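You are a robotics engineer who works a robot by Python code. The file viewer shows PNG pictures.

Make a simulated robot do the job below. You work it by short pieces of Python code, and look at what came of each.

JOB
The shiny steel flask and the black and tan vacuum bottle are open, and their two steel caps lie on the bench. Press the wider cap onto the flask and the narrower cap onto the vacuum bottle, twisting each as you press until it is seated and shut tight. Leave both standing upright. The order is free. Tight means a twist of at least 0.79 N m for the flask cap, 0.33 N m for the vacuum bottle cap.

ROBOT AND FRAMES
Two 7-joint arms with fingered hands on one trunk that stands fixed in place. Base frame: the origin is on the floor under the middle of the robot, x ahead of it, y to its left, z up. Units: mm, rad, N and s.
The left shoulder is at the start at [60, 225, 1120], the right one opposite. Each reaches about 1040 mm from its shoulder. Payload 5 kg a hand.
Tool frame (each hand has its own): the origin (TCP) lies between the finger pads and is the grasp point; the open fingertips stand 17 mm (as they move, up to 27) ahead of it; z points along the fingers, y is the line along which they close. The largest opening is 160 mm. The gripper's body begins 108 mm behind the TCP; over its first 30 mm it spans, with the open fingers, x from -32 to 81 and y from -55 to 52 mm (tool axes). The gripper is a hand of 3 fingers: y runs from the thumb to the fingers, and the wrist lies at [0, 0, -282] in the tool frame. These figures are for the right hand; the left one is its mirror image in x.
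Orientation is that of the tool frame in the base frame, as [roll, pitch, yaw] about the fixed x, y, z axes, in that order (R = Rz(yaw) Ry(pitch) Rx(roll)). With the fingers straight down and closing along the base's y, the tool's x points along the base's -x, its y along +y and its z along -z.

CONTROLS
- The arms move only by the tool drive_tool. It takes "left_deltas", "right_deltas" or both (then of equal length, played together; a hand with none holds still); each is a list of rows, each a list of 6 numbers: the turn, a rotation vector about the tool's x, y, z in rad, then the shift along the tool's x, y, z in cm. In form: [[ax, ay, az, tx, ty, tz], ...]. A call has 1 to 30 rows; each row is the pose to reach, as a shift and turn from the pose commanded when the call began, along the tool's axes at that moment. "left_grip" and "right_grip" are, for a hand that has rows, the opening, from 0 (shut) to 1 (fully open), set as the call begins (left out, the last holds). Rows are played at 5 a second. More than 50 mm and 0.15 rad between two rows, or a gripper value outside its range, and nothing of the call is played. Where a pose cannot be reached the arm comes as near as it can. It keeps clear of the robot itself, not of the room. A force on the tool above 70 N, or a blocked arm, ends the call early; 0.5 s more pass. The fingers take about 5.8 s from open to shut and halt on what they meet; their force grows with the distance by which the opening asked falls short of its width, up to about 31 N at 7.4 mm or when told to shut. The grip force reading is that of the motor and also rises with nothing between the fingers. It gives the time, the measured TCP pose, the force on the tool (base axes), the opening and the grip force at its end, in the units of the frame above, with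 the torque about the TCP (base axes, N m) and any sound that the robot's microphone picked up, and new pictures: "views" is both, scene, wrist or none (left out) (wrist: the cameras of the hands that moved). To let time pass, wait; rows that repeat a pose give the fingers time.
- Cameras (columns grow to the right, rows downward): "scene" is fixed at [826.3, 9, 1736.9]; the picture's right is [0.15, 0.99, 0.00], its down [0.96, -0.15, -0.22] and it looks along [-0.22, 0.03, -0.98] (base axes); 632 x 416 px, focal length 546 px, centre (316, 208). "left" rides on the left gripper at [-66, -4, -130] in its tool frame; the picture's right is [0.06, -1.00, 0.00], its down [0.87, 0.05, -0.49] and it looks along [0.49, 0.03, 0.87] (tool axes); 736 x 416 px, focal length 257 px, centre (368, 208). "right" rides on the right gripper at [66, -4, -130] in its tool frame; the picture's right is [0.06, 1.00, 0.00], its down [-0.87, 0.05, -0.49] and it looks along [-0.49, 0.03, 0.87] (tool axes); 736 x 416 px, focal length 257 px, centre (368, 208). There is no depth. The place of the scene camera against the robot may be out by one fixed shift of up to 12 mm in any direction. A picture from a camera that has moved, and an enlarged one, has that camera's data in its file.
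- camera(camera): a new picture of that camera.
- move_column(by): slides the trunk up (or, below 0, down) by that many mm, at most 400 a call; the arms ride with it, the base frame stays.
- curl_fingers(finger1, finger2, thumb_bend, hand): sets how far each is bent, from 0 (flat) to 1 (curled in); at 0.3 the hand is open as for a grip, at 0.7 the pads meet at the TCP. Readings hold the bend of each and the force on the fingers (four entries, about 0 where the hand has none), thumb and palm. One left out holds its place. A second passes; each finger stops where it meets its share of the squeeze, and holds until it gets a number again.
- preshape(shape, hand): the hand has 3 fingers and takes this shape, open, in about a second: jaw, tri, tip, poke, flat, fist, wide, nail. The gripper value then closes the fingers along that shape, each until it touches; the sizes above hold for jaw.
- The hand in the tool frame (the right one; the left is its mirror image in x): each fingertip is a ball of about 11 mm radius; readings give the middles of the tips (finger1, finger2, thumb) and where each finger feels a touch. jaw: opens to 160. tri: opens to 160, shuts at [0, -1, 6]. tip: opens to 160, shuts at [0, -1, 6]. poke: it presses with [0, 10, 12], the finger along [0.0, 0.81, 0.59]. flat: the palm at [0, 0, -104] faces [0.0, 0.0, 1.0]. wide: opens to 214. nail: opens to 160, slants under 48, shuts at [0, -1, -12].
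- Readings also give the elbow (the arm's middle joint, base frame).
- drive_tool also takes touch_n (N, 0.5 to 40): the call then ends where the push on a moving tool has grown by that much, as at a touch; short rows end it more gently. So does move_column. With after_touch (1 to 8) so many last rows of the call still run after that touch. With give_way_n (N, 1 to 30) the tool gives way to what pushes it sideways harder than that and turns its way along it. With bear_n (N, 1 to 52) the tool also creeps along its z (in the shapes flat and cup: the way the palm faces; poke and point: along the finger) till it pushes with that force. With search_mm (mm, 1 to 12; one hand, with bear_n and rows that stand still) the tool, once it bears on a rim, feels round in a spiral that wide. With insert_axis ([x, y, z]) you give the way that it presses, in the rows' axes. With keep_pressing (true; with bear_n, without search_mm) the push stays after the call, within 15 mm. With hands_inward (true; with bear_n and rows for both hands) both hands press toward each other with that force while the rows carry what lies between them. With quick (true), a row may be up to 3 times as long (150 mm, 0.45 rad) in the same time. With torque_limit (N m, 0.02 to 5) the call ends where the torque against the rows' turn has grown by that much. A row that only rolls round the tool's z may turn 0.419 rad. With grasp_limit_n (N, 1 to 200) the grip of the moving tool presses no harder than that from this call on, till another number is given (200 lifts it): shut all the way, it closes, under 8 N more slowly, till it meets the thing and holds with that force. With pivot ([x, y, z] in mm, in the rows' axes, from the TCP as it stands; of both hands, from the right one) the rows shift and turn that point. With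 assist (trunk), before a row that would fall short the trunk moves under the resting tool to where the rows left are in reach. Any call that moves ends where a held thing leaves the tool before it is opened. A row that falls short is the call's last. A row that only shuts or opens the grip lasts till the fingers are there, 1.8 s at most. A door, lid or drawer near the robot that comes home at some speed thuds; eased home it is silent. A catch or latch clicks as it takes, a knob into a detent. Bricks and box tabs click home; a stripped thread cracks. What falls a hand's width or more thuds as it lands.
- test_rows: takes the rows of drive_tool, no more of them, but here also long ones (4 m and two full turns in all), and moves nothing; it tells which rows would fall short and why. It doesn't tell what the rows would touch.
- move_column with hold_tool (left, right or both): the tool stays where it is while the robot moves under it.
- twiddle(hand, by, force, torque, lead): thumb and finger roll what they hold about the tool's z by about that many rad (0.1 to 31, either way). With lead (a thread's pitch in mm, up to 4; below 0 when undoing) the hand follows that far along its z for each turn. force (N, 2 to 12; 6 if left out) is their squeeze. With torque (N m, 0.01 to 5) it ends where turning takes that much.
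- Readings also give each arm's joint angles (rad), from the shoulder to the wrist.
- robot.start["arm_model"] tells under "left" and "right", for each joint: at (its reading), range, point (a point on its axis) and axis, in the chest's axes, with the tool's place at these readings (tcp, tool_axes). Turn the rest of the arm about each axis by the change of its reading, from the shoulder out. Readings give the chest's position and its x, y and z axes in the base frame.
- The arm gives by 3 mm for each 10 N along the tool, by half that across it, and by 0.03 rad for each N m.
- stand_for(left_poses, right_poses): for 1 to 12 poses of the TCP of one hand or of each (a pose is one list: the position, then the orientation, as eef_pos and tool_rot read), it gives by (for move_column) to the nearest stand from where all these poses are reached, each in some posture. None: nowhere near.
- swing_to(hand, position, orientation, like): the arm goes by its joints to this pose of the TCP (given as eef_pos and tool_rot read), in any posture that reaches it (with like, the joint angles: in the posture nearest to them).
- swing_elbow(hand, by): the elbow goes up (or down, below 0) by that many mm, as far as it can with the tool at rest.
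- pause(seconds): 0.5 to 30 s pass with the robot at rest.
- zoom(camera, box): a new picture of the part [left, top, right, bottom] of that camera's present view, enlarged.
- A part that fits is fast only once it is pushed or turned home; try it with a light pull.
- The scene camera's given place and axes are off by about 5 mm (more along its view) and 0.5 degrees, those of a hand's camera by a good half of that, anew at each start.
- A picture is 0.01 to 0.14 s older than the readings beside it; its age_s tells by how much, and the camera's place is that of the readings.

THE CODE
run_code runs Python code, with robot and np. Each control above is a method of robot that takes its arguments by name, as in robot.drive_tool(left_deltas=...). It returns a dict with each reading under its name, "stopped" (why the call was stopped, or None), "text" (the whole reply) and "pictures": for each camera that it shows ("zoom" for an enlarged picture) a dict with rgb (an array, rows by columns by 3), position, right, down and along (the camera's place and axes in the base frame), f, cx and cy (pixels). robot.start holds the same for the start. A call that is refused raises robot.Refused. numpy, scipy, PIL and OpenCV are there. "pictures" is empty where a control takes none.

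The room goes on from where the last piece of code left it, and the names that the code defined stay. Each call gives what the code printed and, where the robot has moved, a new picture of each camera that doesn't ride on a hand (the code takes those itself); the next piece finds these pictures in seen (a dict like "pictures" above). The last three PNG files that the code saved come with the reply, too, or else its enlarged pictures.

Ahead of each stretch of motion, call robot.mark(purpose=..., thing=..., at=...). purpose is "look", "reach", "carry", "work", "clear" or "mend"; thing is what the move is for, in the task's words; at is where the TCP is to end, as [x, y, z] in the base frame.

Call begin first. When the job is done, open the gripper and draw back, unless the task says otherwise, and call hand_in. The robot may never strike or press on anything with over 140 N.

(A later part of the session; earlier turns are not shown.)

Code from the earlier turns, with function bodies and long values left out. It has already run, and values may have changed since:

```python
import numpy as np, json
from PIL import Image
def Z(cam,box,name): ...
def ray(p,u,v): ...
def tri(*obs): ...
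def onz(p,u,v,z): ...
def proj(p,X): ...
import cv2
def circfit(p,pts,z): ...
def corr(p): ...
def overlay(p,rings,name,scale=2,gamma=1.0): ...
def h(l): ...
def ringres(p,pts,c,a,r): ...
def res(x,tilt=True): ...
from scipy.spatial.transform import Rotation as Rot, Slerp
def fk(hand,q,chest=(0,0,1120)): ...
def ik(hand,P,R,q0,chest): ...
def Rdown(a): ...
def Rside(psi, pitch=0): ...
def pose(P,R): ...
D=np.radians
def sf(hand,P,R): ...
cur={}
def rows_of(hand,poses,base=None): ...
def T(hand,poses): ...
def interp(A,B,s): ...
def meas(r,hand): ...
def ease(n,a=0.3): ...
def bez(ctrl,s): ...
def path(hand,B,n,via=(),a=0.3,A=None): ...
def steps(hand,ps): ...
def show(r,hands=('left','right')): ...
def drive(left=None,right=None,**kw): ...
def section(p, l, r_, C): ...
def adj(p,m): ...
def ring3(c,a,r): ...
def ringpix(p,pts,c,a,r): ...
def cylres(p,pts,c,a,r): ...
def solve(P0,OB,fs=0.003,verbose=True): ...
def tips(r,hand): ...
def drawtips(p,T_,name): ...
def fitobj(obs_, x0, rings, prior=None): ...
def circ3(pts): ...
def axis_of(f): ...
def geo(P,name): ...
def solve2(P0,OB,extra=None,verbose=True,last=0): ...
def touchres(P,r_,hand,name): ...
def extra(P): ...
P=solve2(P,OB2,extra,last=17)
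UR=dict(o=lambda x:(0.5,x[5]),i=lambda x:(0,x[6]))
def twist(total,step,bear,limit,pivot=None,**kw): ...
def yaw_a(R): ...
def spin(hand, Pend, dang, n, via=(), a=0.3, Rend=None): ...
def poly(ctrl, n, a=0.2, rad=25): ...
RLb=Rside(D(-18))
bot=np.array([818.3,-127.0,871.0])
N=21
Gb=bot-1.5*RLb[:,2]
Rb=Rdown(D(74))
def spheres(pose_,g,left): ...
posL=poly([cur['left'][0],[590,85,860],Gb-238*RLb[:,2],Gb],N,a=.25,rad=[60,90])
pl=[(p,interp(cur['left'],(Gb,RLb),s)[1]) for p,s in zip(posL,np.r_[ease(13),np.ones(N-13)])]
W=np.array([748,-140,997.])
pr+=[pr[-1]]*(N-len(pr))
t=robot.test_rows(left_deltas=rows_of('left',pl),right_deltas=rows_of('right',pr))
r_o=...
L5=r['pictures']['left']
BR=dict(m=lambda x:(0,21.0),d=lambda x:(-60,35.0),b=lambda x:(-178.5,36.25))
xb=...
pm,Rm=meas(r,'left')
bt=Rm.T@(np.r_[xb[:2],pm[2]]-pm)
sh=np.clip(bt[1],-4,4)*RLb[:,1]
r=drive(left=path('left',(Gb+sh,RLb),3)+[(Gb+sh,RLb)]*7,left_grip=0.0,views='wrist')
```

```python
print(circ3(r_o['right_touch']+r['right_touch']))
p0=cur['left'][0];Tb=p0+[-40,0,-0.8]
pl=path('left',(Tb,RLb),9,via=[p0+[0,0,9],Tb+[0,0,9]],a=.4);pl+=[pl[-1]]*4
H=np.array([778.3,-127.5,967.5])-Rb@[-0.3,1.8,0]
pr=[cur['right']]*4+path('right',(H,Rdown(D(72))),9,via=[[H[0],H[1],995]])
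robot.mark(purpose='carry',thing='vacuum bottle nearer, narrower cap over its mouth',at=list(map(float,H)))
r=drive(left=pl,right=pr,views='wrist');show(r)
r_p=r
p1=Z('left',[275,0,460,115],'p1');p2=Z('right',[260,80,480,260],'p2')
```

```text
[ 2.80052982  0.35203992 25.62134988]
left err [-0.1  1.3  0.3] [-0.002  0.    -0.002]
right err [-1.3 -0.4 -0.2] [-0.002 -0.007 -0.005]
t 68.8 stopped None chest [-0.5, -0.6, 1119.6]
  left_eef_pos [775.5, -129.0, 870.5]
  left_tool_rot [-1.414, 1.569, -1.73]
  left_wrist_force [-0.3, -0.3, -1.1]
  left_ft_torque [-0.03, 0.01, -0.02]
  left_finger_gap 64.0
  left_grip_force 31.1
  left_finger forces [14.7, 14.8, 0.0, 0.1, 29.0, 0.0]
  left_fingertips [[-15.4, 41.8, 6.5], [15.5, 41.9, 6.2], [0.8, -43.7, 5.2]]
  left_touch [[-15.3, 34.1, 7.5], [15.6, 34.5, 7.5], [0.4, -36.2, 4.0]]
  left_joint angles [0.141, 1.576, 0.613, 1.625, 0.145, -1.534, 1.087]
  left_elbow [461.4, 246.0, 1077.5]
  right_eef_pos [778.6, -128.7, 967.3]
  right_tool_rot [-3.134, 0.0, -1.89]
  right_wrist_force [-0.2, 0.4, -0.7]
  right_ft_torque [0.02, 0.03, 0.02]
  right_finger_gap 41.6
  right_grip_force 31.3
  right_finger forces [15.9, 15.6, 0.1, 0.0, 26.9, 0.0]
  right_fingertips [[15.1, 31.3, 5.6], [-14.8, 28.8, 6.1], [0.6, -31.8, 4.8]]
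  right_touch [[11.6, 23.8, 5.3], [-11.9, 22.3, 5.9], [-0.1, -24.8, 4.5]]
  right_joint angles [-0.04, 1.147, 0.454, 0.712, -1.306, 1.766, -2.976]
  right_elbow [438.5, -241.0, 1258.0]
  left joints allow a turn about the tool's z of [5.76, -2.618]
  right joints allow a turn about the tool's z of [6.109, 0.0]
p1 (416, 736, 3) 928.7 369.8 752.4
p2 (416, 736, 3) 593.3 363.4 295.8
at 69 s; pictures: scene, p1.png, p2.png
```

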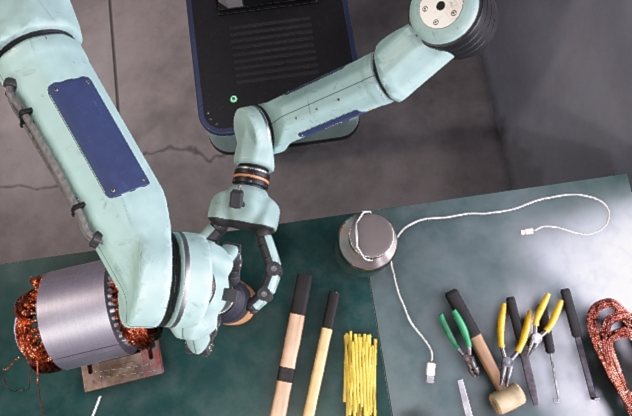

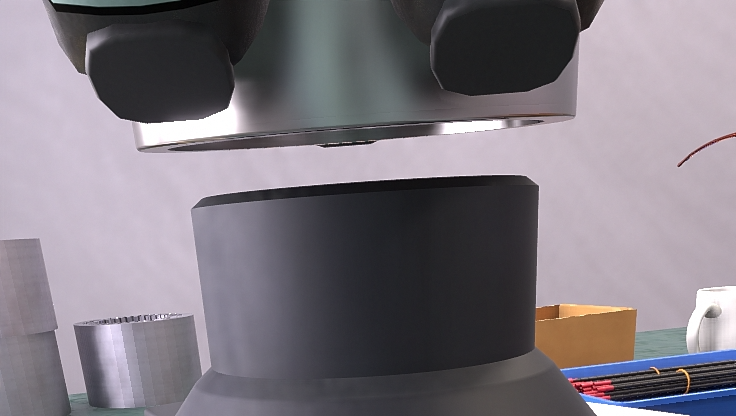

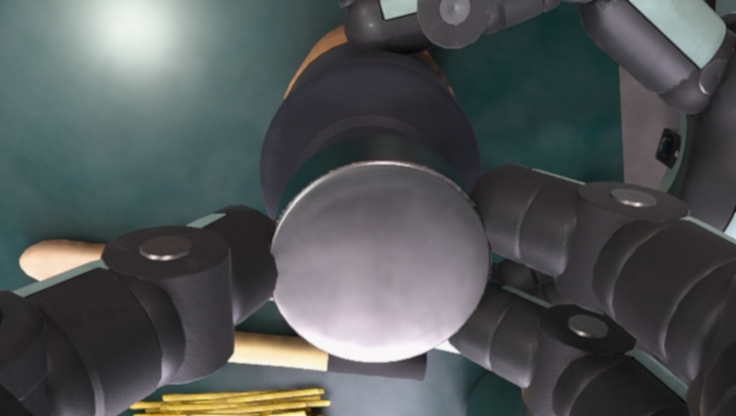

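```python
NR=dict(m=lambda x:(0,x[5]))
xn=fitobj([('c','mL',p1,[(192,215),(211,362),(538.5,190),(534.5,345)],'m'),('r','mL',p1,[(220,204),(300,197),(380,191),(460,187),(520,185)],'m')],[778,-130,940,0,0,21],NR,prior=lambda x:[(x[5]-21.1)/.1,x[3]/.005,x[4]/.005])
xu=fitobj([('c','mL',p1,[(133,125),(136,146),(579,45),(576,112)],'o'),('r','mL',p1,[(167,148),(230,137),(330,128),(430,121),(510,118),(544,121),(500,129),(420,136),(300,145),(210,149)],'i')],[778,-129,948,0,0,25.6,22],UR,prior=lambda x:[(x[5]-25.6)/.1])
dlt=xu[:3]-xn[:3];print('left cam: cap - neck',dlt.round(2),'lateral',dlt@RLb[:,1],'depth',dlt@RLb[:,2])
q=adj(p2,P['mR'])
for z_ in (902,905,908):print('shoulder',z_,circfit(q,[(261,175),(266,135),(287,98),(456,100),(474,130),(480,160),(268,205)],z_))
for z_ in (967,969,971):print('cap top',z_,circfit(q,[(272,240),(290,202),(325,173),(380,159),(435,171),(470,201),(490,260),(478,308),(440,347),(385,362),(330,351),(290,319)],z_))
pm,Rm=meas(r,'right');print('tool up',-Rm[:,2],'tool y',Rm[:,1])
```

```text
[ 778.612 -131.255  939.644   -0.      -0.      21.1  ] +- [1.622 0.578 0.193 0.005 0.005 0.1  ]
    c mL m [-0.  0.  0.  0.]
    r mL m [-0.  -0.  -0.1  0.   0.1]
[ 778.139 -130.424  946.041   -0.033    0.012   25.6     22.235] +- [1.333 0.484 0.18  0.009 0.009 0.1   1.06 ]
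    c mL o [-0.  0. -0.  0.]
    r mL i [-0.   0.   0.  -0.  -0.   0.  -0.1  0.   0.   0. ]
left cam: cap - neck [-0.47  0.83  6.4 ] lateral 0.6446219368950794 depth -0.7063277462659423
shoulder 902 (array([ 778.8, -128.7,   35.4]), 0.1)
shoulder 905 (array([ 778.6, -129.7,   34.8]), 0.1)
shoulder 908 (array([ 778.3, -130.6,   34.2]), 0.09)
cap top 967 (array([ 777. , -127.3,   25.5]), 0.54)
cap top 969 (array([ 776.8, -128.3,   25.1]), 0.53)
cap top 971 (array([ 776.6, -129.3,   24.7]), 0.52)
tool up [-0.00720905  0.00238263  0.99997118] tool y [-0.94945825  0.31380151 -0.00759258]
at 69 s; pictures: none, as the robot has not moved
```

```python
p3=Z('left',[296,10,400,68],'p3');p4=Z('left',[332,10,436,68],'p4')
def crop(p,box,s,name):
    im=p['rgb'][box[1]:box[3],box[0]:box[2]];Image.fromarray(cv2.resize(im,None,fx=s,fy=s,interpolation=cv2.INTER_CUBIC)).save(name+'.png')
crop(p3,[0,100,736,330],2,'p3c');crop(p4,[0,100,736,330],2,'p4c')
```

```text
p3 (416, 736, 3) 1816.9 509.5 1404.0
p4 (416, 736, 3) 1816.9 254.8 1404.0
at 69 s; pictures: p4.png, p3c.png, p4c.png
```

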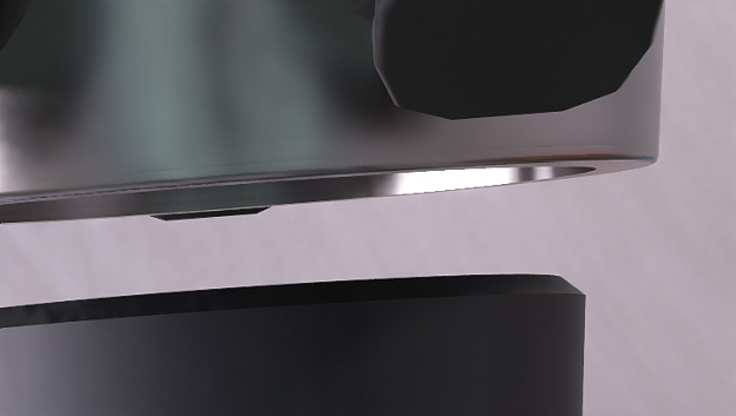

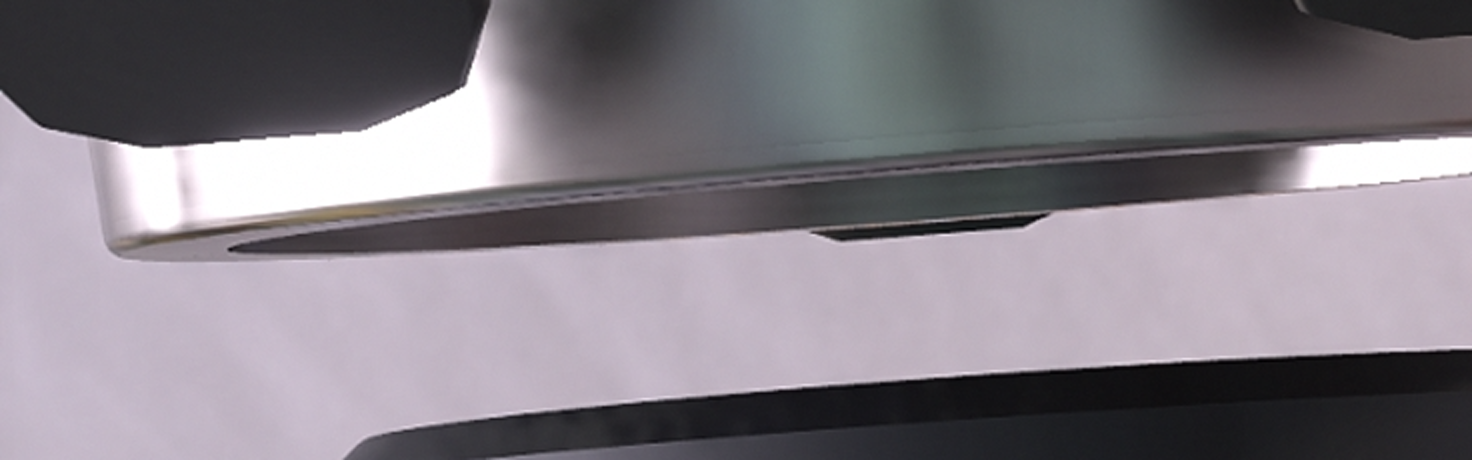

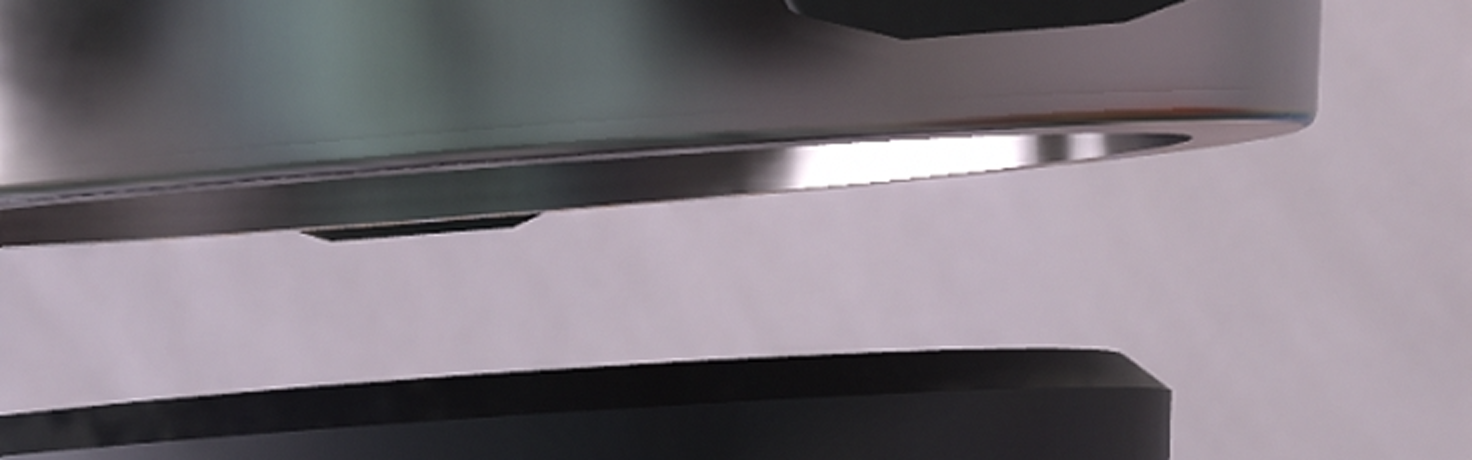

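```python
hc=lambda l:[(u/2,v/2+100) for u,v in l]
xu=fitobj([('c','mL',p3,hc([(92,150),(105,240)]),'o'),('c','mL',p4,[(664,5),(659,152)],'o'),('r','mL',p3,hc([(229,249),(330,230),(520,206),(750,184),(1000,163),(400,250),(600,241),(800,229)]),'i'),('r','mL',p4,hc([(800,146),(1000,136),(1120,133),(1193,137),(1100,158),(950,175),(780,191)]),'i')],[778,-129,948,0,0,25.6,22],UR,prior=lambda x:[(x[5]-25.6)/.1])
xn=fitobj([('c','mL',p1,[(192,215),(211,362),(538.5,190),(534.5,345)],'m'),('c','mL',p4,[(585,300),(583,410)],'m'),('r','mL',p1,[(220,204),(300,197),(380,191),(460,187),(520,185)],'m'),('r','mL',p1,[(212,367),(260,377),(330,378),(400,375),(470,366),(534,348)],'n')],[778,-130,940,0,0,21,18],dict(m=lambda x:(0,x[5]),n=lambda x:(-x[6],x[5])),prior=lambda x:[(x[5]-21.1)/.1])
print(xu[:3]-xn[:3])
```

```text
[ 778.137 -130.433  945.916   -0.037    0.015   25.6     22.114] +- [1.337 0.478 0.151 0.007 0.008 0.1   0.671]
    c mL o [-0.  0.]
    c mL o [-0.  0.]
    r mL i [-0.   0.1  0.  -0.  -0.1  0.   0.   0. ]
    r mL i [ 0.  0.  0. -0. -0. -0.  0.]
[ 778.347 -131.208  939.94    -0.014   -0.      21.1     17.788] +- [1.342 0.523 0.232 0.013 0.012 0.1   0.371]
    c mL m [-0.  -0.  -0.1  0. ]
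    c mL m [-0.1  0. ]
    r mL m [ 0.1  0.  -0.   0.1  0. ]
    r mL n [ 0.1 -0.  -0.1  0.  -0.1  0.1]
[-0.20949912  0.77533247  5.97650818]
at 69 s; pictures: none, as the robot has not moved
```

```python
pm,Rm=meas(r_p,'right');cur['right']=(pm,Rm)
dR=Rot.from_rotvec([0.010,0.028,-0.03]).as_matrix()
cb=pm+Rm@[0.5,1.5,21.3]
P1=cb+[0.8,-0.9,0]+dR@(pm-cb);R1_=dR@Rm;print(P1,-R1_[:,2])
robot.mark(purpose='carry',thing='narrower cap',at=[float(P1[0]),float(P1[1]),947.0])
r=drive(right=[(P1-[0,0,k],R1_) for k in (0.5,1.5,3,5,7,9.5,12,14.5,17,19,21,23,25,27)],touch_n=4,views='wrist');show(r)
r_q=r
q1=Z('left',[275,0,460,115],'q1')
```

```text
[ 779.99377724 -129.86463462  967.25093344] [ 0.02070971 -0.00782003  0.99975495]
right err [ 0.6 -0.3  5.6] [ 0.002  0.006 -0.001]
t 72.1 stopped stopped in row 14 (right hand): the force on the tool changed by as much as was asked; the commanded pose now lies on the row's line, as far along as the tool got chest [0.5, 0.2, 1120.0]
  left_eef_pos [775.4, -128.8, 870.5]
  left_tool_rot [-1.411, 1.568, -1.726]
  left_wrist_force [1.1, 0.4, 0.2]
  left_ft_torque [-0.08, 0.03, 0.03]
  left_finger_gap 63.8
  left_grip_force 30.6
  left_finger forces [15.0, 14.7, 0.0, 0.0, 28.8, 0.0]
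  left_fingertips [[-15.4, 41.8, 6.5], [15.5, 41.9, 6.2], [0.8, -43.7, 5.2]]
  left_touch [[-14.8, 34.3, 6.8], [15.4, 33.8, 6.4], [0.6, -36.9, 4.2]]
  left_joint angles [0.143, 1.578, 0.613, 1.623, 0.143, -1.536, 1.089]
  left_elbow [461.4, 246.0, 1077.5]
  right_eef_pos [780.6, -130.2, 945.9]
  right_tool_rot [3.113, 0.0, -1.921]
  right_wrist_force [0.1, -1.0, 0.5]
  right_ft_torque [0.0, -0.01, -0.02]
  right_finger_gap 42.4
  right_grip_force 31.9
  right_finger forces [18.4, 17.1, 0.0, 0.0, 32.1, 0.0]
  right_fingertips [[15.1, 31.3, 5.6], [-14.8, 28.8, 6.1], [-0.2, -33.9, 4.3]]
  right_touch [[11.6, 24.1, 6.0], [-12.2, 23.3, 6.5], [0.0, -23.6, 4.5]]
  right_joint angles [0.031, 1.251, 0.735, 0.634, -1.614, 1.901, -2.986]
  right_elbow [451.7, -245.4, 1217.9]
  right joints allow a turn about the tool's z of [5.934, 0.0]
  stopped in row 14 (right hand) the force on the tool changed by as much as was asked; the commanded pose now lies on the row's line, as far along as the tool got
q1 (416, 736, 3) 928.7 369.8 752.4
at 72 s; pictures: scene, q1.png
```

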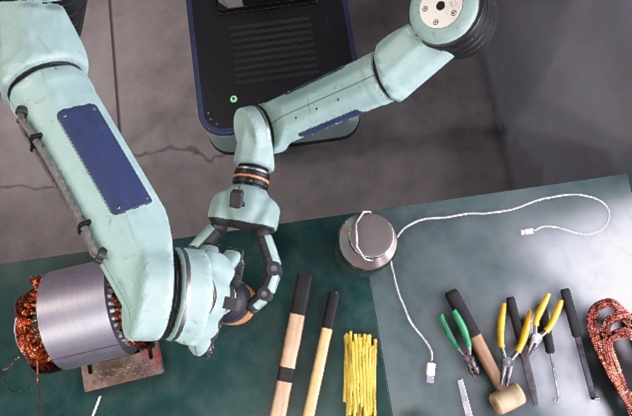

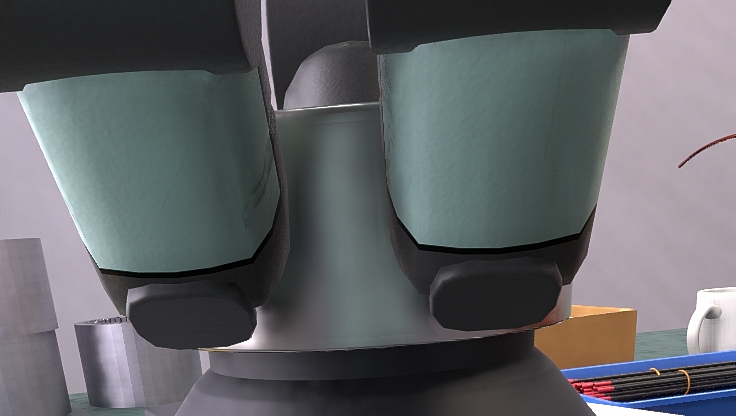

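```python
def twist2(total,step,bear,limit,pivot,**kw):
    n=int(np.ceil(total/step-1e-9));ax=cur['right'][1].T@np.array([0,0,-1.])
    rows=[[*map(float,ax*total*(i+1)/n),0,0,0] for i in range(n)]
    r=robot.drive_tool(right_deltas=rows,bear_n=bear,torque_limit=limit,pivot=pivot,insert_axis=list(map(float,ax)),**kw);cur['right']=meas(r,'right');return r
robot.mark(purpose='work',thing='narrower cap',at=[779,-130,943])
r=twist2(3.9,0.13,12,0.22,[-0.3,1.5,10],views='wrist');show(r)
r_s=r
s1=Z('left',[275,0,460,115],'s1')
```

```text
t 78.5 stopped None chest [1.1, -0.6, 1119.7]
  left_eef_pos [775.1, -127.8, 871.1]
  left_tool_rot [-1.644, 1.563, -1.961]
  left_wrist_force [2.1, 3.7, -1.2]
  left_ft_torque [-0.14, 0.05, -0.03]
  left_finger_gap 63.7
  left_grip_force 30.4
  left_finger forces [16.0, 16.1, 0.0, 0.1, 27.9, 0.0]
  left_fingertips [[-15.4, 41.8, 6.5], [15.5, 41.9, 6.2], [-0.2, -43.5, 4.2]]
  left_touch [[-14.9, 34.4, 7.4], [15.0, 34.0, 7.3], [-0.1, -36.8, 4.3]]
  left_joint angles [0.145, 1.578, 0.611, 1.623, 0.141, -1.531, 1.091]
  left_elbow [461.7, 243.7, 1076.9]
  right_eef_pos [778.5, -128.1, 942.5]
  right_tool_rot [3.107, -0.003, 0.468]
  right_wrist_force [-2.0, -5.3, 12.9]
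  right_ft_torque [-0.05, 0.02, 0.0]
  right_finger_gap 42.9
  right_grip_force 30.6
  right_finger forces [18.9, 18.9, 0.0, 0.1, 29.9, 0.1]
  right_fingertips [[15.1, 31.3, 5.6], [-14.8, 28.8, 6.1], [-0.2, -33.9, 4.3]]
  right_touch [[11.7, 24.0, 5.0], [-11.4, 23.6, 6.4], [-0.5, -23.8, 3.9]]
  right_joint angles [-0.014, 1.162, 0.499, 0.778, -1.361, 1.705, 1.03]
  right_elbow [443.3, -247.0, 1246.7]
  right joints allow a turn about the tool's z of [1.92, -4.014]
s1 (416, 736, 3) 928.7 369.8 752.4
at 78 s; pictures: scene, s1.png
```

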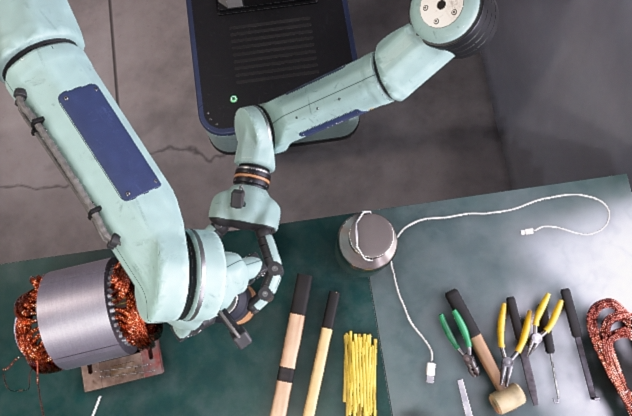

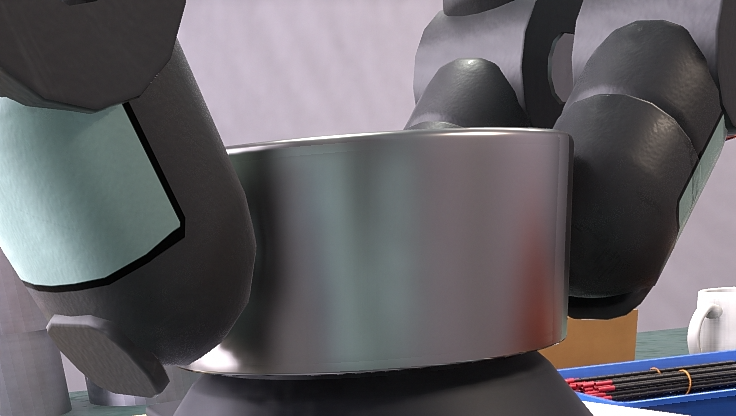

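```python
robot.mark(purpose='work',thing='narrower cap',at=[779,-129,942])
r=twist2(1.8,0.07,12,0.25,[-0.3,1.0,10],views='wrist');show(r)
r_t=r
s2=Z('left',[275,0,460,115],'s2')
```

```text
t 84.1 stopped None chest [1.1, -0.7, 1119.7]
  left_eef_pos [775.6, -128.2, 871.5]
  left_tool_rot [-1.625, 1.565, -1.941]
  left_wrist_force [1.5, 2.2, -2.1]
  left_ft_torque [-0.08, 0.08, -0.06]
  left_finger_gap 63.7
  left_grip_force 31.0
  left_finger forces [15.4, 15.8, 0.0, 0.1, 28.8, 0.0]
  left_fingertips [[-15.4, 41.8, 6.5], [15.5, 41.9, 6.2], [-0.1, -43.5, 5.1]]
  left_touch [[-14.5, 34.0, 6.8], [15.1, 33.9, 7.1], [0.3, -35.5, 4.0]]
  left_joint angles [0.143, 1.578, 0.611, 1.623, 0.141, -1.532, 1.091]
  left_elbow [459.9, 245.9, 1074.7]
  right_eef_pos [780.9, -129.0, 941.4]
  right_tool_rot [3.108, 0.005, -1.334]
  right_wrist_force [-0.2, -1.6, 11.3]
  right_ft_torque [-0.01, 0.08, 0.03]
  right_finger_gap 42.9
  right_grip_force 30.8
  right_finger forces [18.9, 16.3, 0.0, 0.0, 30.1, 0.1]
  right_fingertips [[15.1, 31.3, 5.6], [-14.8, 28.8, 6.1], [-0.2, -33.9, 4.3]]
  right_touch [[12.0, 23.9, 4.7], [-11.9, 23.0, 6.0], [0.3, -24.1, 3.7]]
  right_joint angles [-0.086, 1.213, 0.307, 0.611, -1.182, 1.785, 2.672]
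  right_elbow [447.5, -216.3, 1234.9]
  right joints allow a turn about the tool's z of [0.349, -5.585]
s2 (416, 736, 3) 928.7 369.8 752.4
at 84 s; pictures: scene, s2.png
```

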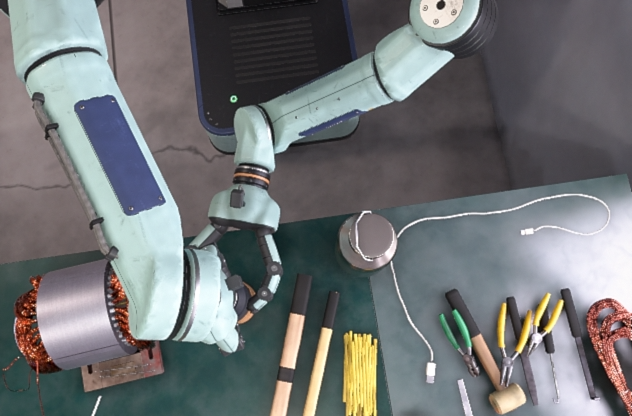

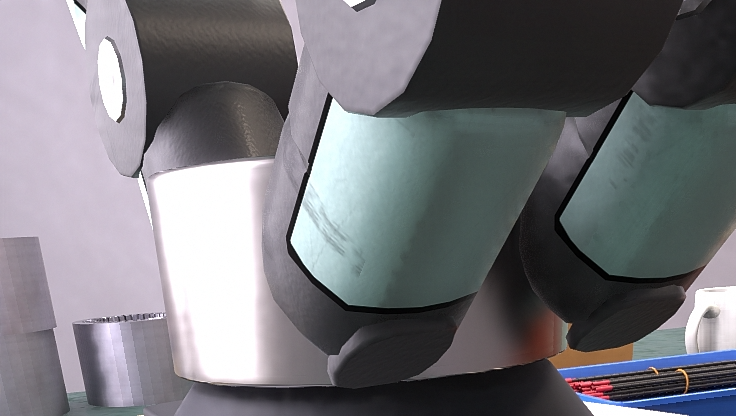

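```python
robot.mark(purpose='work',thing='narrower cap',at=[779,-129,941])
pm,Rm=cur['right']
r=drive(right=[(pm+[0,0,k],Rm) for k in (3.5,6,6,6)],right_grip=0.39);show(r,['right'])
cur['right']=meas(r,'right')
axb=np.mean([(lambda m:m[0]+m[1]@[-0.3,1.3,8])(meas(x,'right')) for x in (r_q,r_s,r_t)],axis=0);print(axb)
if r['right_finger_gap']>56 and max(r['right_finger forces'])<1:
    Re=Rdown(yaw_a(cur['right'][1])+2.9)
    ps=spin('right',np.r_[axb[:2],941.0]-Re@[0,1.3,0],2.9,11,a=.25)
    r=drive(right=ps,quick=True,views='wrist');show(r,['right'])
    u1=Z('left',[245,0,490,135],'u1');u2=Z('right',[260,90,480,270],'u2')
```

```text
right err [-0.2  0.  -6. ] [-0.     0.002 -0.001]
t 85.4 stopped None chest [0.3, 0.4, 1119.1]
  right_eef_pos [780.7, -129.0, 941.4]
  right_tool_rot [3.106, 0.005, -1.335]
  right_wrist_force [-0.2, -0.4, -0.5]
  right_mean force [-0.26, -0.25, 1.02]
  right_ft_torque [0.0, 0.01, -0.01]
  right_finger_gap 63.0
  right_grip_force 0.0
  right_finger forces [0.0, 0.0, 0.1, 0.1, 0.0, 0.1]
  right_fingertips [[14.9, 41.9, 5.9], [-14.5, 41.2, 6.5], [0.8, -43.5, 5.8]]
  right_joint angles [-0.087, 1.215, 0.302, 0.606, -1.182, 1.791, 2.667]
  right_elbow [444.1, -218.1, 1233.5]
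  right joints allow a turn about the tool's z of [0.349, -5.585]
[ 779.17601329 -129.35416177  935.31303126]
right err [-0.2  0.5  0.1] [-0.005  0.006  0.002]
t 88.0 stopped None chest [0.3, 0.4, 1119.2]
  right_eef_pos [777.7, -128.8, 941.1]
  right_tool_rot [-3.136, 0.005, 1.567]
  right_wrist_force [-1.0, -0.1, -0.9]
  right_ft_torque [0.0, 0.02, 0.0]
  right_finger_gap 63.0
  right_grip_force 0.1
  right_finger forces [0.0, 0.1, 0.0, 0.0, 0.0, 0.1]
  right_fingertips [[14.9, 41.9, 5.9], [-14.5, 41.2, 6.5], [0.8, -43.5, 5.8]]
  right_joint angles [-0.019, 1.173, 0.473, 0.742, -1.316, 1.726, -0.112]
  right_elbow [443.3, -243.8, 1245.6]
  right joints allow a turn about the tool's z of [3.142, -2.793]
u1 (416, 736, 3) 771.3 369.5 624.8
u2 (416, 736, 3) 593.3 363.4 272.7
at 88 s; pictures: scene, u1.png, u2.png
```

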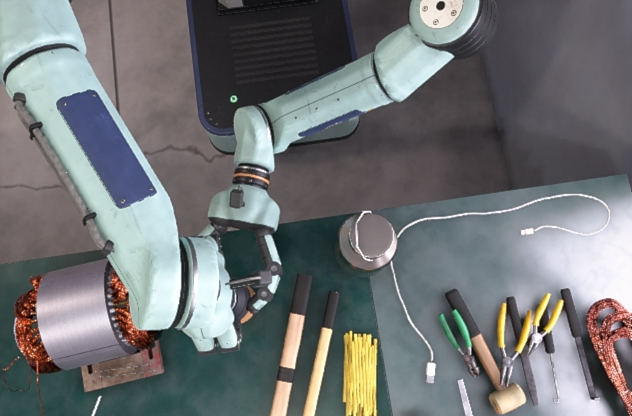

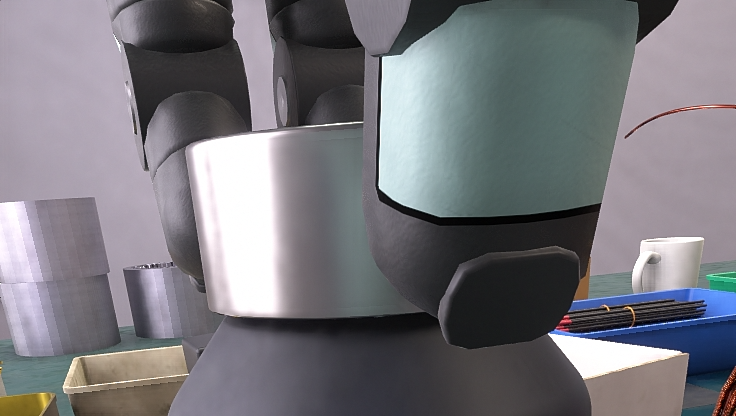

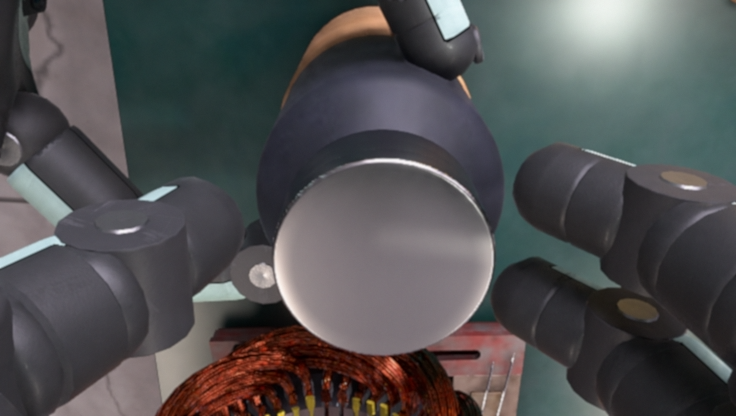

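```python
pm,Rm=meas(r,'right');cur['right']=(pm,Rm)
c=circfit(adj(u2,P['mR']),[(273,258),(288,208),(325,173),(382,158),(440,172),(480,208),(495,258),(479,308),(440,343),(385,356),(328,343),(289,308)],941)
ct=Rm.T@(np.r_[c[0][:2],941]-pm);print(c,ct)
Rl=Rdown(yaw_a(Rm))
Pn=pm+Rm@[np.clip(ct[0]+0.8,-3,3),np.clip(ct[1]-2.5,-2,2),0]+[0,0,-0.5]
robot.mark(purpose='work',thing='narrower cap',at=list(map(float,Pn)))
r=drive(right=[(Pn,Rl)]*7,right_grip=0.0);show(r,['right'])
print(circ3(r['right_touch']) if None not in r['right_touch'] else None)
```

```text
(array([ 782.9, -134.6,   26.2]), 0.35) [-5.7796451   5.22262039  0.09969312]
right err [-1.1 -0.9 -2. ] [ 0.002 -0.006 -0.   ]
t 89.6 stopped None chest [0.3, 0.3, 1119.2]
  right_eef_pos [778.6, -132.7, 938.6]
  right_tool_rot [3.136, -0.002, 1.567]
  right_wrist_force [-0.6, -0.5, -0.4]
  right_mean force [-0.61, -0.41, -0.07]
  right_ft_torque [0.02, -0.05, 0.01]
  right_finger_gap 42.8
  right_grip_force 30.8
  right_finger forces [14.6, 12.9, 0.0, 0.0, 28.6, 0.0]
  right_fingertips [[14.7, 31.2, 5.6], [-14.9, 30.0, 6.2], [-0.1, -33.8, 3.6]]
  right_touch [[12.8, 24.0, 5.8], [-9.9, 24.1, 6.1], [1.4, -25.5, 5.5]]
  right_joint angles [-0.005, 1.166, 0.48, 0.756, -1.309, 1.703, -0.103]
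  right_elbow [444.3, -249.5, 1245.4]
  right joints allow a turn about the tool's z of [3.142, -2.793]
[ 1.34658603  0.57502867 26.07508338]
at 90 s; pictures: scene
```

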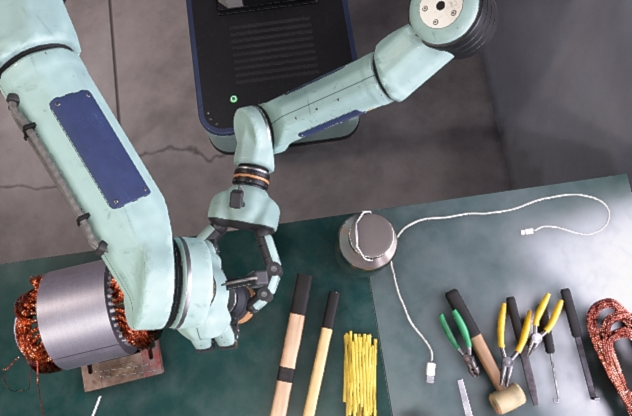

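```python
cur['right']=meas(r,'right')
robot.mark(purpose='work',thing='narrower cap',at=[779,-131,938])
r=twist(1.95,0.065,12,0.25,pivot=[0.5,0.8,0],views='wrist');show(r)
r_v=r
v1=Z('left',[245,0,490,135],'v1')
```

```text
t 91.4 stopped stopped in row 6 (right hand): the torque grew by the amount asked; the commanded pose is now the measured one chest [0.0, 0.3, 1119.0]
  left_eef_pos [775.8, -128.2, 869.5]
  left_tool_rot [-1.683, 1.563, -2.008]
  left_wrist_force [1.7, 1.7, -0.2]
  left_ft_torque [-0.1, 0.09, -0.05]
  left_finger_gap 63.7
  left_grip_force 31.2
  left_finger forces [14.9, 15.5, 0.0, 0.0, 29.1, 0.1]
  left_fingertips [[-15.4, 41.8, 6.5], [15.5, 41.9, 6.2], [-0.5, -43.9, 3.8]]
  left_touch [[-15.3, 34.2, 7.2], [13.9, 34.1, 7.0], [-0.6, -36.0, 4.1]]
  left_joint angles [0.145, 1.573, 0.607, 1.625, 0.133, -1.52, 1.094]
  left_elbow [460.7, 246.6, 1076.0]
  right_eef_pos [780.2, -131.9, 937.8]
  right_tool_rot [3.138, -0.012, 1.252]
  right_wrist_force [-1.9, -1.1, 3.0]
  right_ft_torque [0.04, 0.01, 0.04]
  right_finger_gap 42.8
  right_grip_force 31.1
  right_finger forces [16.3, 14.4, 0.0, 0.0, 31.6, 0.0]
  right_fingertips [[14.7, 31.2, 5.6], [-14.9, 30.0, 6.2], [-0.1, -33.8, 3.6]]
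  right_touch [[12.9, 23.7, 5.7], [-10.8, 24.1, 6.5], [0.0, -25.0, 5.3]]
  right_joint angles [-0.012, 1.161, 0.454, 0.761, -1.271, 1.684, 0.213]
  right_elbow [445.2, -246.8, 1248.4]
  right joints allow a turn about the tool's z of [2.793, -3.142]
  stopped in row 6 (right hand) the torque grew by the amount asked; the commanded pose is now the measured one
v1 (416, 736, 3) 771.3 369.5 624.8
at 91 s; pictures: scene, v1.png
```

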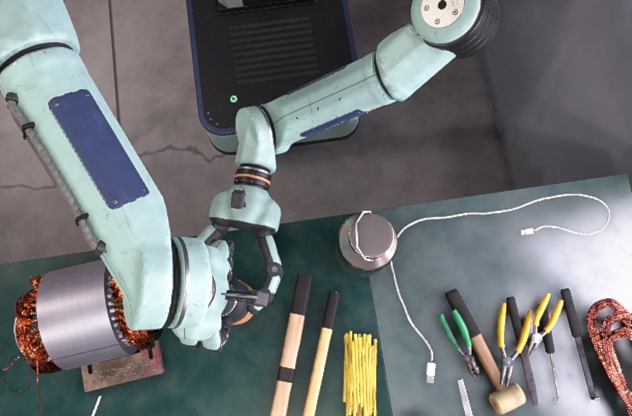

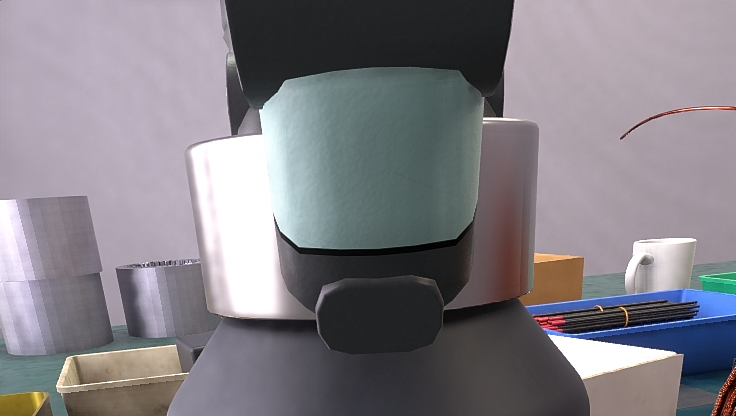

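```python
robot.mark(purpose='work',thing='narrower cap',at=[780,-132,938])
r=twist(0.36,0.012,12,0.42,pivot=[0.5,0.8,0],views='wrist');show(r)
r_w=r
w1=Z('left',[245,0,490,135],'w1')
```

```text
t 96.5 stopped stopped in row 19 (right hand): the torque grew by the amount asked; the commanded pose is now the measured one chest [0.1, 0.3, 1119.0]
  left_eef_pos [776.9, -128.3, 869.9]
  left_tool_rot [-1.775, 1.562, -2.12]
  left_wrist_force [0.6, 1.1, -1.2]
  left_ft_torque [-0.02, 0.05, -0.27]
  left_finger_gap 63.8
  left_grip_force 31.4
  left_finger forces [15.1, 15.6, 0.0, 0.0, 29.2, 0.0]
  left_fingertips [[-15.4, 41.8, 6.5], [15.5, 41.9, 6.2], [-0.5, -43.9, 3.8]]
  left_touch [[-14.8, 34.4, 7.0], [14.5, 35.5, 6.9], [-0.4, -34.5, 3.8]]
  left_joint angles [0.147, 1.562, 0.597, 1.628, 0.112, -1.497, 1.101]
  left_elbow [460.3, 249.5, 1081.3]
  right_eef_pos [778.5, -130.7, 938.6]
  right_tool_rot [3.136, -0.014, 1.065]
  right_wrist_force [-0.5, -2.0, 1.3]
  right_ft_torque [-0.01, -0.07, 0.28]
  right_finger_gap 42.9
  right_grip_force 31.1
  right_finger forces [17.0, 14.4, 0.0, 0.0, 30.3, 0.1]
  right_fingertips [[14.7, 31.2, 5.6], [-14.9, 30.0, 6.2], [-0.1, -33.8, 3.6]]
  right_touch [[12.9, 24.9, 5.9], [-10.8, 23.1, 6.4], [-1.2, -24.3, 3.9]]
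  right_joint angles [-0.016, 1.152, 0.436, 0.773, -1.246, 1.665, 0.408]
  right_elbow [442.7, -250.1, 1249.9]
  right joints allow a turn about the tool's z of [2.618, -3.316]
  stopped in row 19 (right hand) the torque grew by the amount asked; the commanded pose is now the measured one
w1 (416, 736, 3) 771.3 369.5 624.8
at 96 s; pictures: scene, w1.png
```

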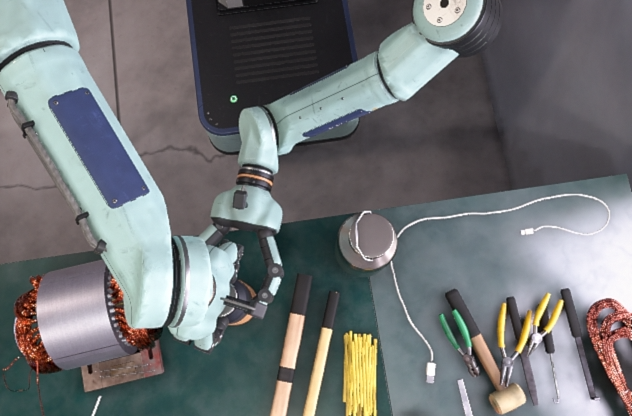

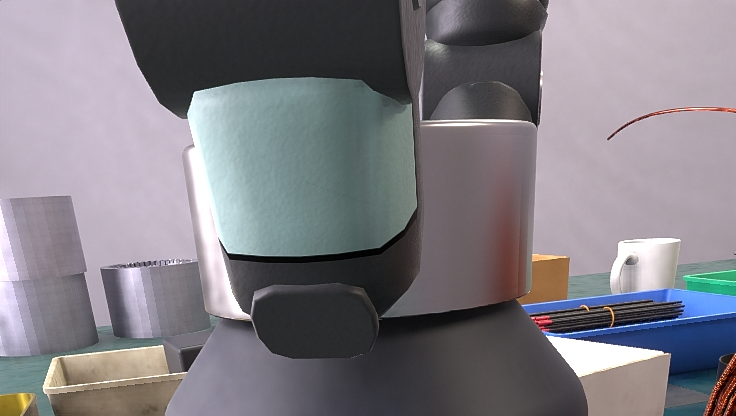

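```python
print([l for x in (r_s,r_t,r_v,r_w) for l in x['text'].splitlines() if not l.startswith(('left_','right_','chest','time','trunk'))])
robot.mark(purpose='clear',thing='narrower cap and vacuum bottle',at=[640,-230,1070])
r=drive(right=[cur['right']]*4,right_grip=0.42);print(r['right_finger_gap'],r['right_finger forces'])
cur['left']=meas(r,'left')
if r['right_finger_gap']>58:
    p0,R0_=cur['right'];N=17
    pos=poly([p0,p0+[0,0,95],[640,-230,1070]],N,a=.25,rad=45)
    pr=[(p,R0_) for p in pos]
    pL,RL=cur['left']
    pl=[cur['left']]*6+path('left',(pL-170*RLb[:,2]+[0,0,5],RLb),11)
    for i in range(N):
        a,ra=spheres(pl[i],52,True);b,rb=spheres(pr[i],33,False)
        print(i,pr[i][0].round(),round((np.linalg.norm(a[:,None]-b[None],axis=2)-ra[:,None]-rb[None]).min()),round((np.linalg.norm(a[:,:2]-[718,107],axis=1)-ra-50).min()))
    t=robot.test_rows(left_deltas=rows_of('left',pl),right_deltas=rows_of('right',pr));print(t['text'])
    if 'every row is in reach' in t['text']:
        r=drive(left=pl,right=pr,left_grip=0.64,views='wrist');show(r)
        Image.fromarray(r['pictures']['left']['rgb']).save('l7.png')
        x1=Z('left',[305,45,425,115],'x1');x2=Z('scene',[190,195,440,360],'x2')
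```

```text
["right joints allow a turn about the tool's z of: [1.92, -4.014]", "right joints allow a turn about the tool's z of: [0.349, -5.585]", "right joints allow a turn about the tool's z of: [2.793, -3.142]", 'stopped in row 6 (right hand): the torque grew by the amount asked; the commanded pose is now the measured one', "right joints allow a turn about the tool's z of: [2.618, -3.316]", 'stopped in row 19 (right hand): the torque grew by the amount asked; the commanded pose is now the measured one']
right err [ 1.9  0.3 -1.6] [ 0.002 -0.    -0.01 ]
67.5 [0.0, 0.1, 0.0, 0.0, 0.1, 0.0]
0 [ 778. -131.  941.] 41 73
1 [ 778. -131.  948.] 44 73
2 [ 778. -131.  960.] 49 73
3 [ 778. -131.  977.] 58 73
4 [ 778. -131.  996.] 66 73
5 [ 774. -134. 1016.] 75 73
6 [ 764. -141. 1031.] 83 71
7 [ 750. -151. 1041.] 91 67
8 [ 734. -163. 1045.] 101 60
9 [ 718. -174. 1050.] 115 55
10 [ 702. -186. 1054.] 130 53
11 [ 686. -197. 1058.] 146 56
12 [ 670. -208. 1062.] 159 63
13 [ 657. -218. 1066.] 166 66
14 [ 647. -225. 1068.] 172 71
15 [ 642. -229. 1070.] 176 75
16 [ 640. -230. 1070.] 177 76
every row is in reach
left fingertips at the last pose, as now bent (base frame): [[634.0, -38.0, 889.0], [634.0, -38.0, 859.0], [605.0, -119.0, 874.0]]
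right fingertips at the last pose, as now bent (base frame): [[687.0, -238.0, 1064.0], [672.0, -264.0, 1063.0], [601.0, -206.0, 1065.0]]
left err [ 0.2 -0.2  1. ] [0.005 0.002 0.004]
right err [ 1.6  0.4 -0.6] [ 0.002 -0.    -0.01 ]
t 102.3 stopped None chest [0.2, 0.4, 1118.9]
  left_eef_pos [615.2, -76.0, 875.8]
  left_tool_rot [2.246, 1.565, 1.936]
  left_wrist_force [-0.4, -0.4, 0.4]
  left_ft_torque [0.02, -0.01, -0.01]
  left_finger_gap 100.0
  left_grip_force 0.0
  left_finger forces [0.0, 0.1, 0.0, 0.0, 0.0, 0.0]
  left_fingertips [[-15.1, 60.9, 6.5], [14.7, 62.3, 6.1], [-0.1, -63.4, 4.8]]
  left_joint angles [0.377, 1.644, 0.648, 2.138, 0.19, -2.018, 1.033]
  left_elbow [439.0, 320.8, 1019.9]
  right_eef_pos [641.6, -229.6, 1069.4]
  right_tool_rot [3.137, -0.016, 1.055]
  right_wrist_force [0.2, -0.1, 0.1]
  right_ft_torque [0.0, 0.01, 0.0]
  right_finger_gap 67.5
  right_grip_force 0.0
  right_finger forces [0.1, 0.0, 0.1, 0.1, 0.0, 0.1]
  right_fingertips [[15.7, 44.2, 6.1], [-15.2, 43.6, 6.1], [0.7, -46.2, 4.2]]
  right_joint angles [0.211, 0.595, 0.524, 1.428, -1.103, 1.578, 0.499]
  right_elbow [311.8, -362.9, 1404.6]
  left joints allow a turn about the tool's z of [5.76, -2.618]
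  right joints allow a turn about the tool's z of [2.618, -3.491]
x1 (416, 736, 3) 1525.7 385.8 968.7
x2 (416, 632, 3) 1376.0 318.5 32.8
at 102 s; pictures: scene, l7.png, x1.png, x2.png
```

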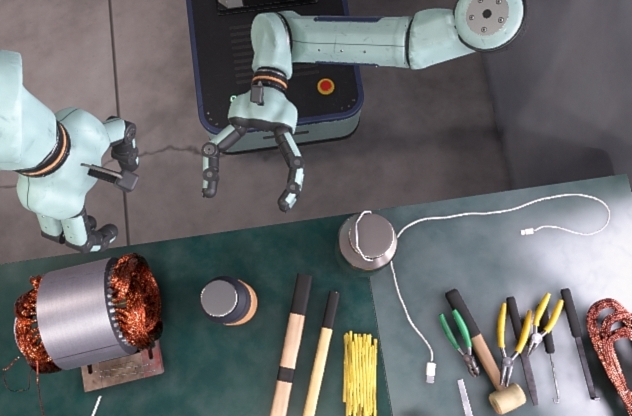

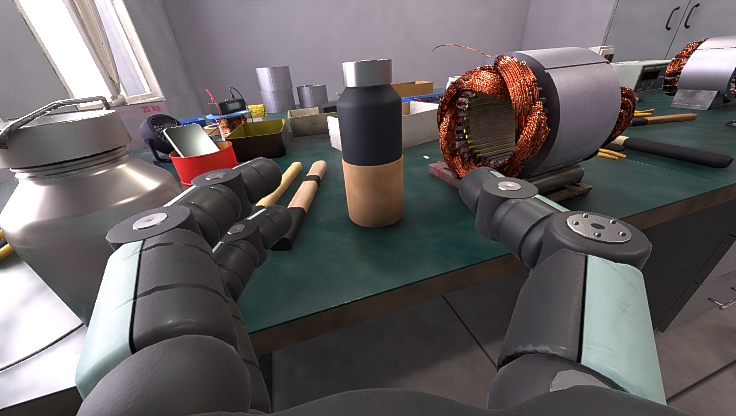

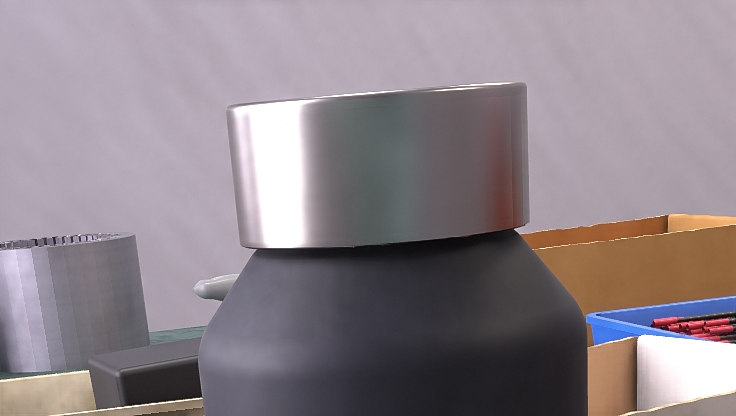

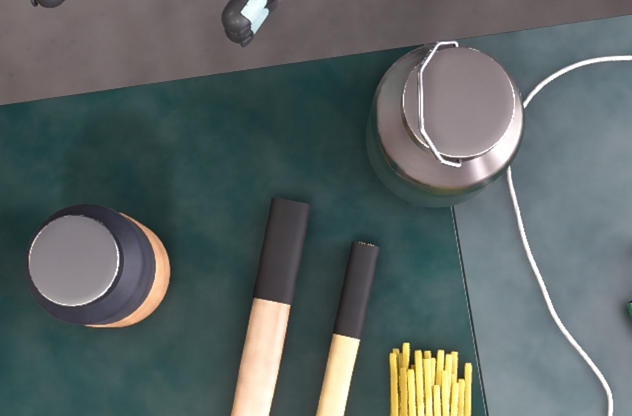

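Request:
hand_in()

```text
Handed in.
```

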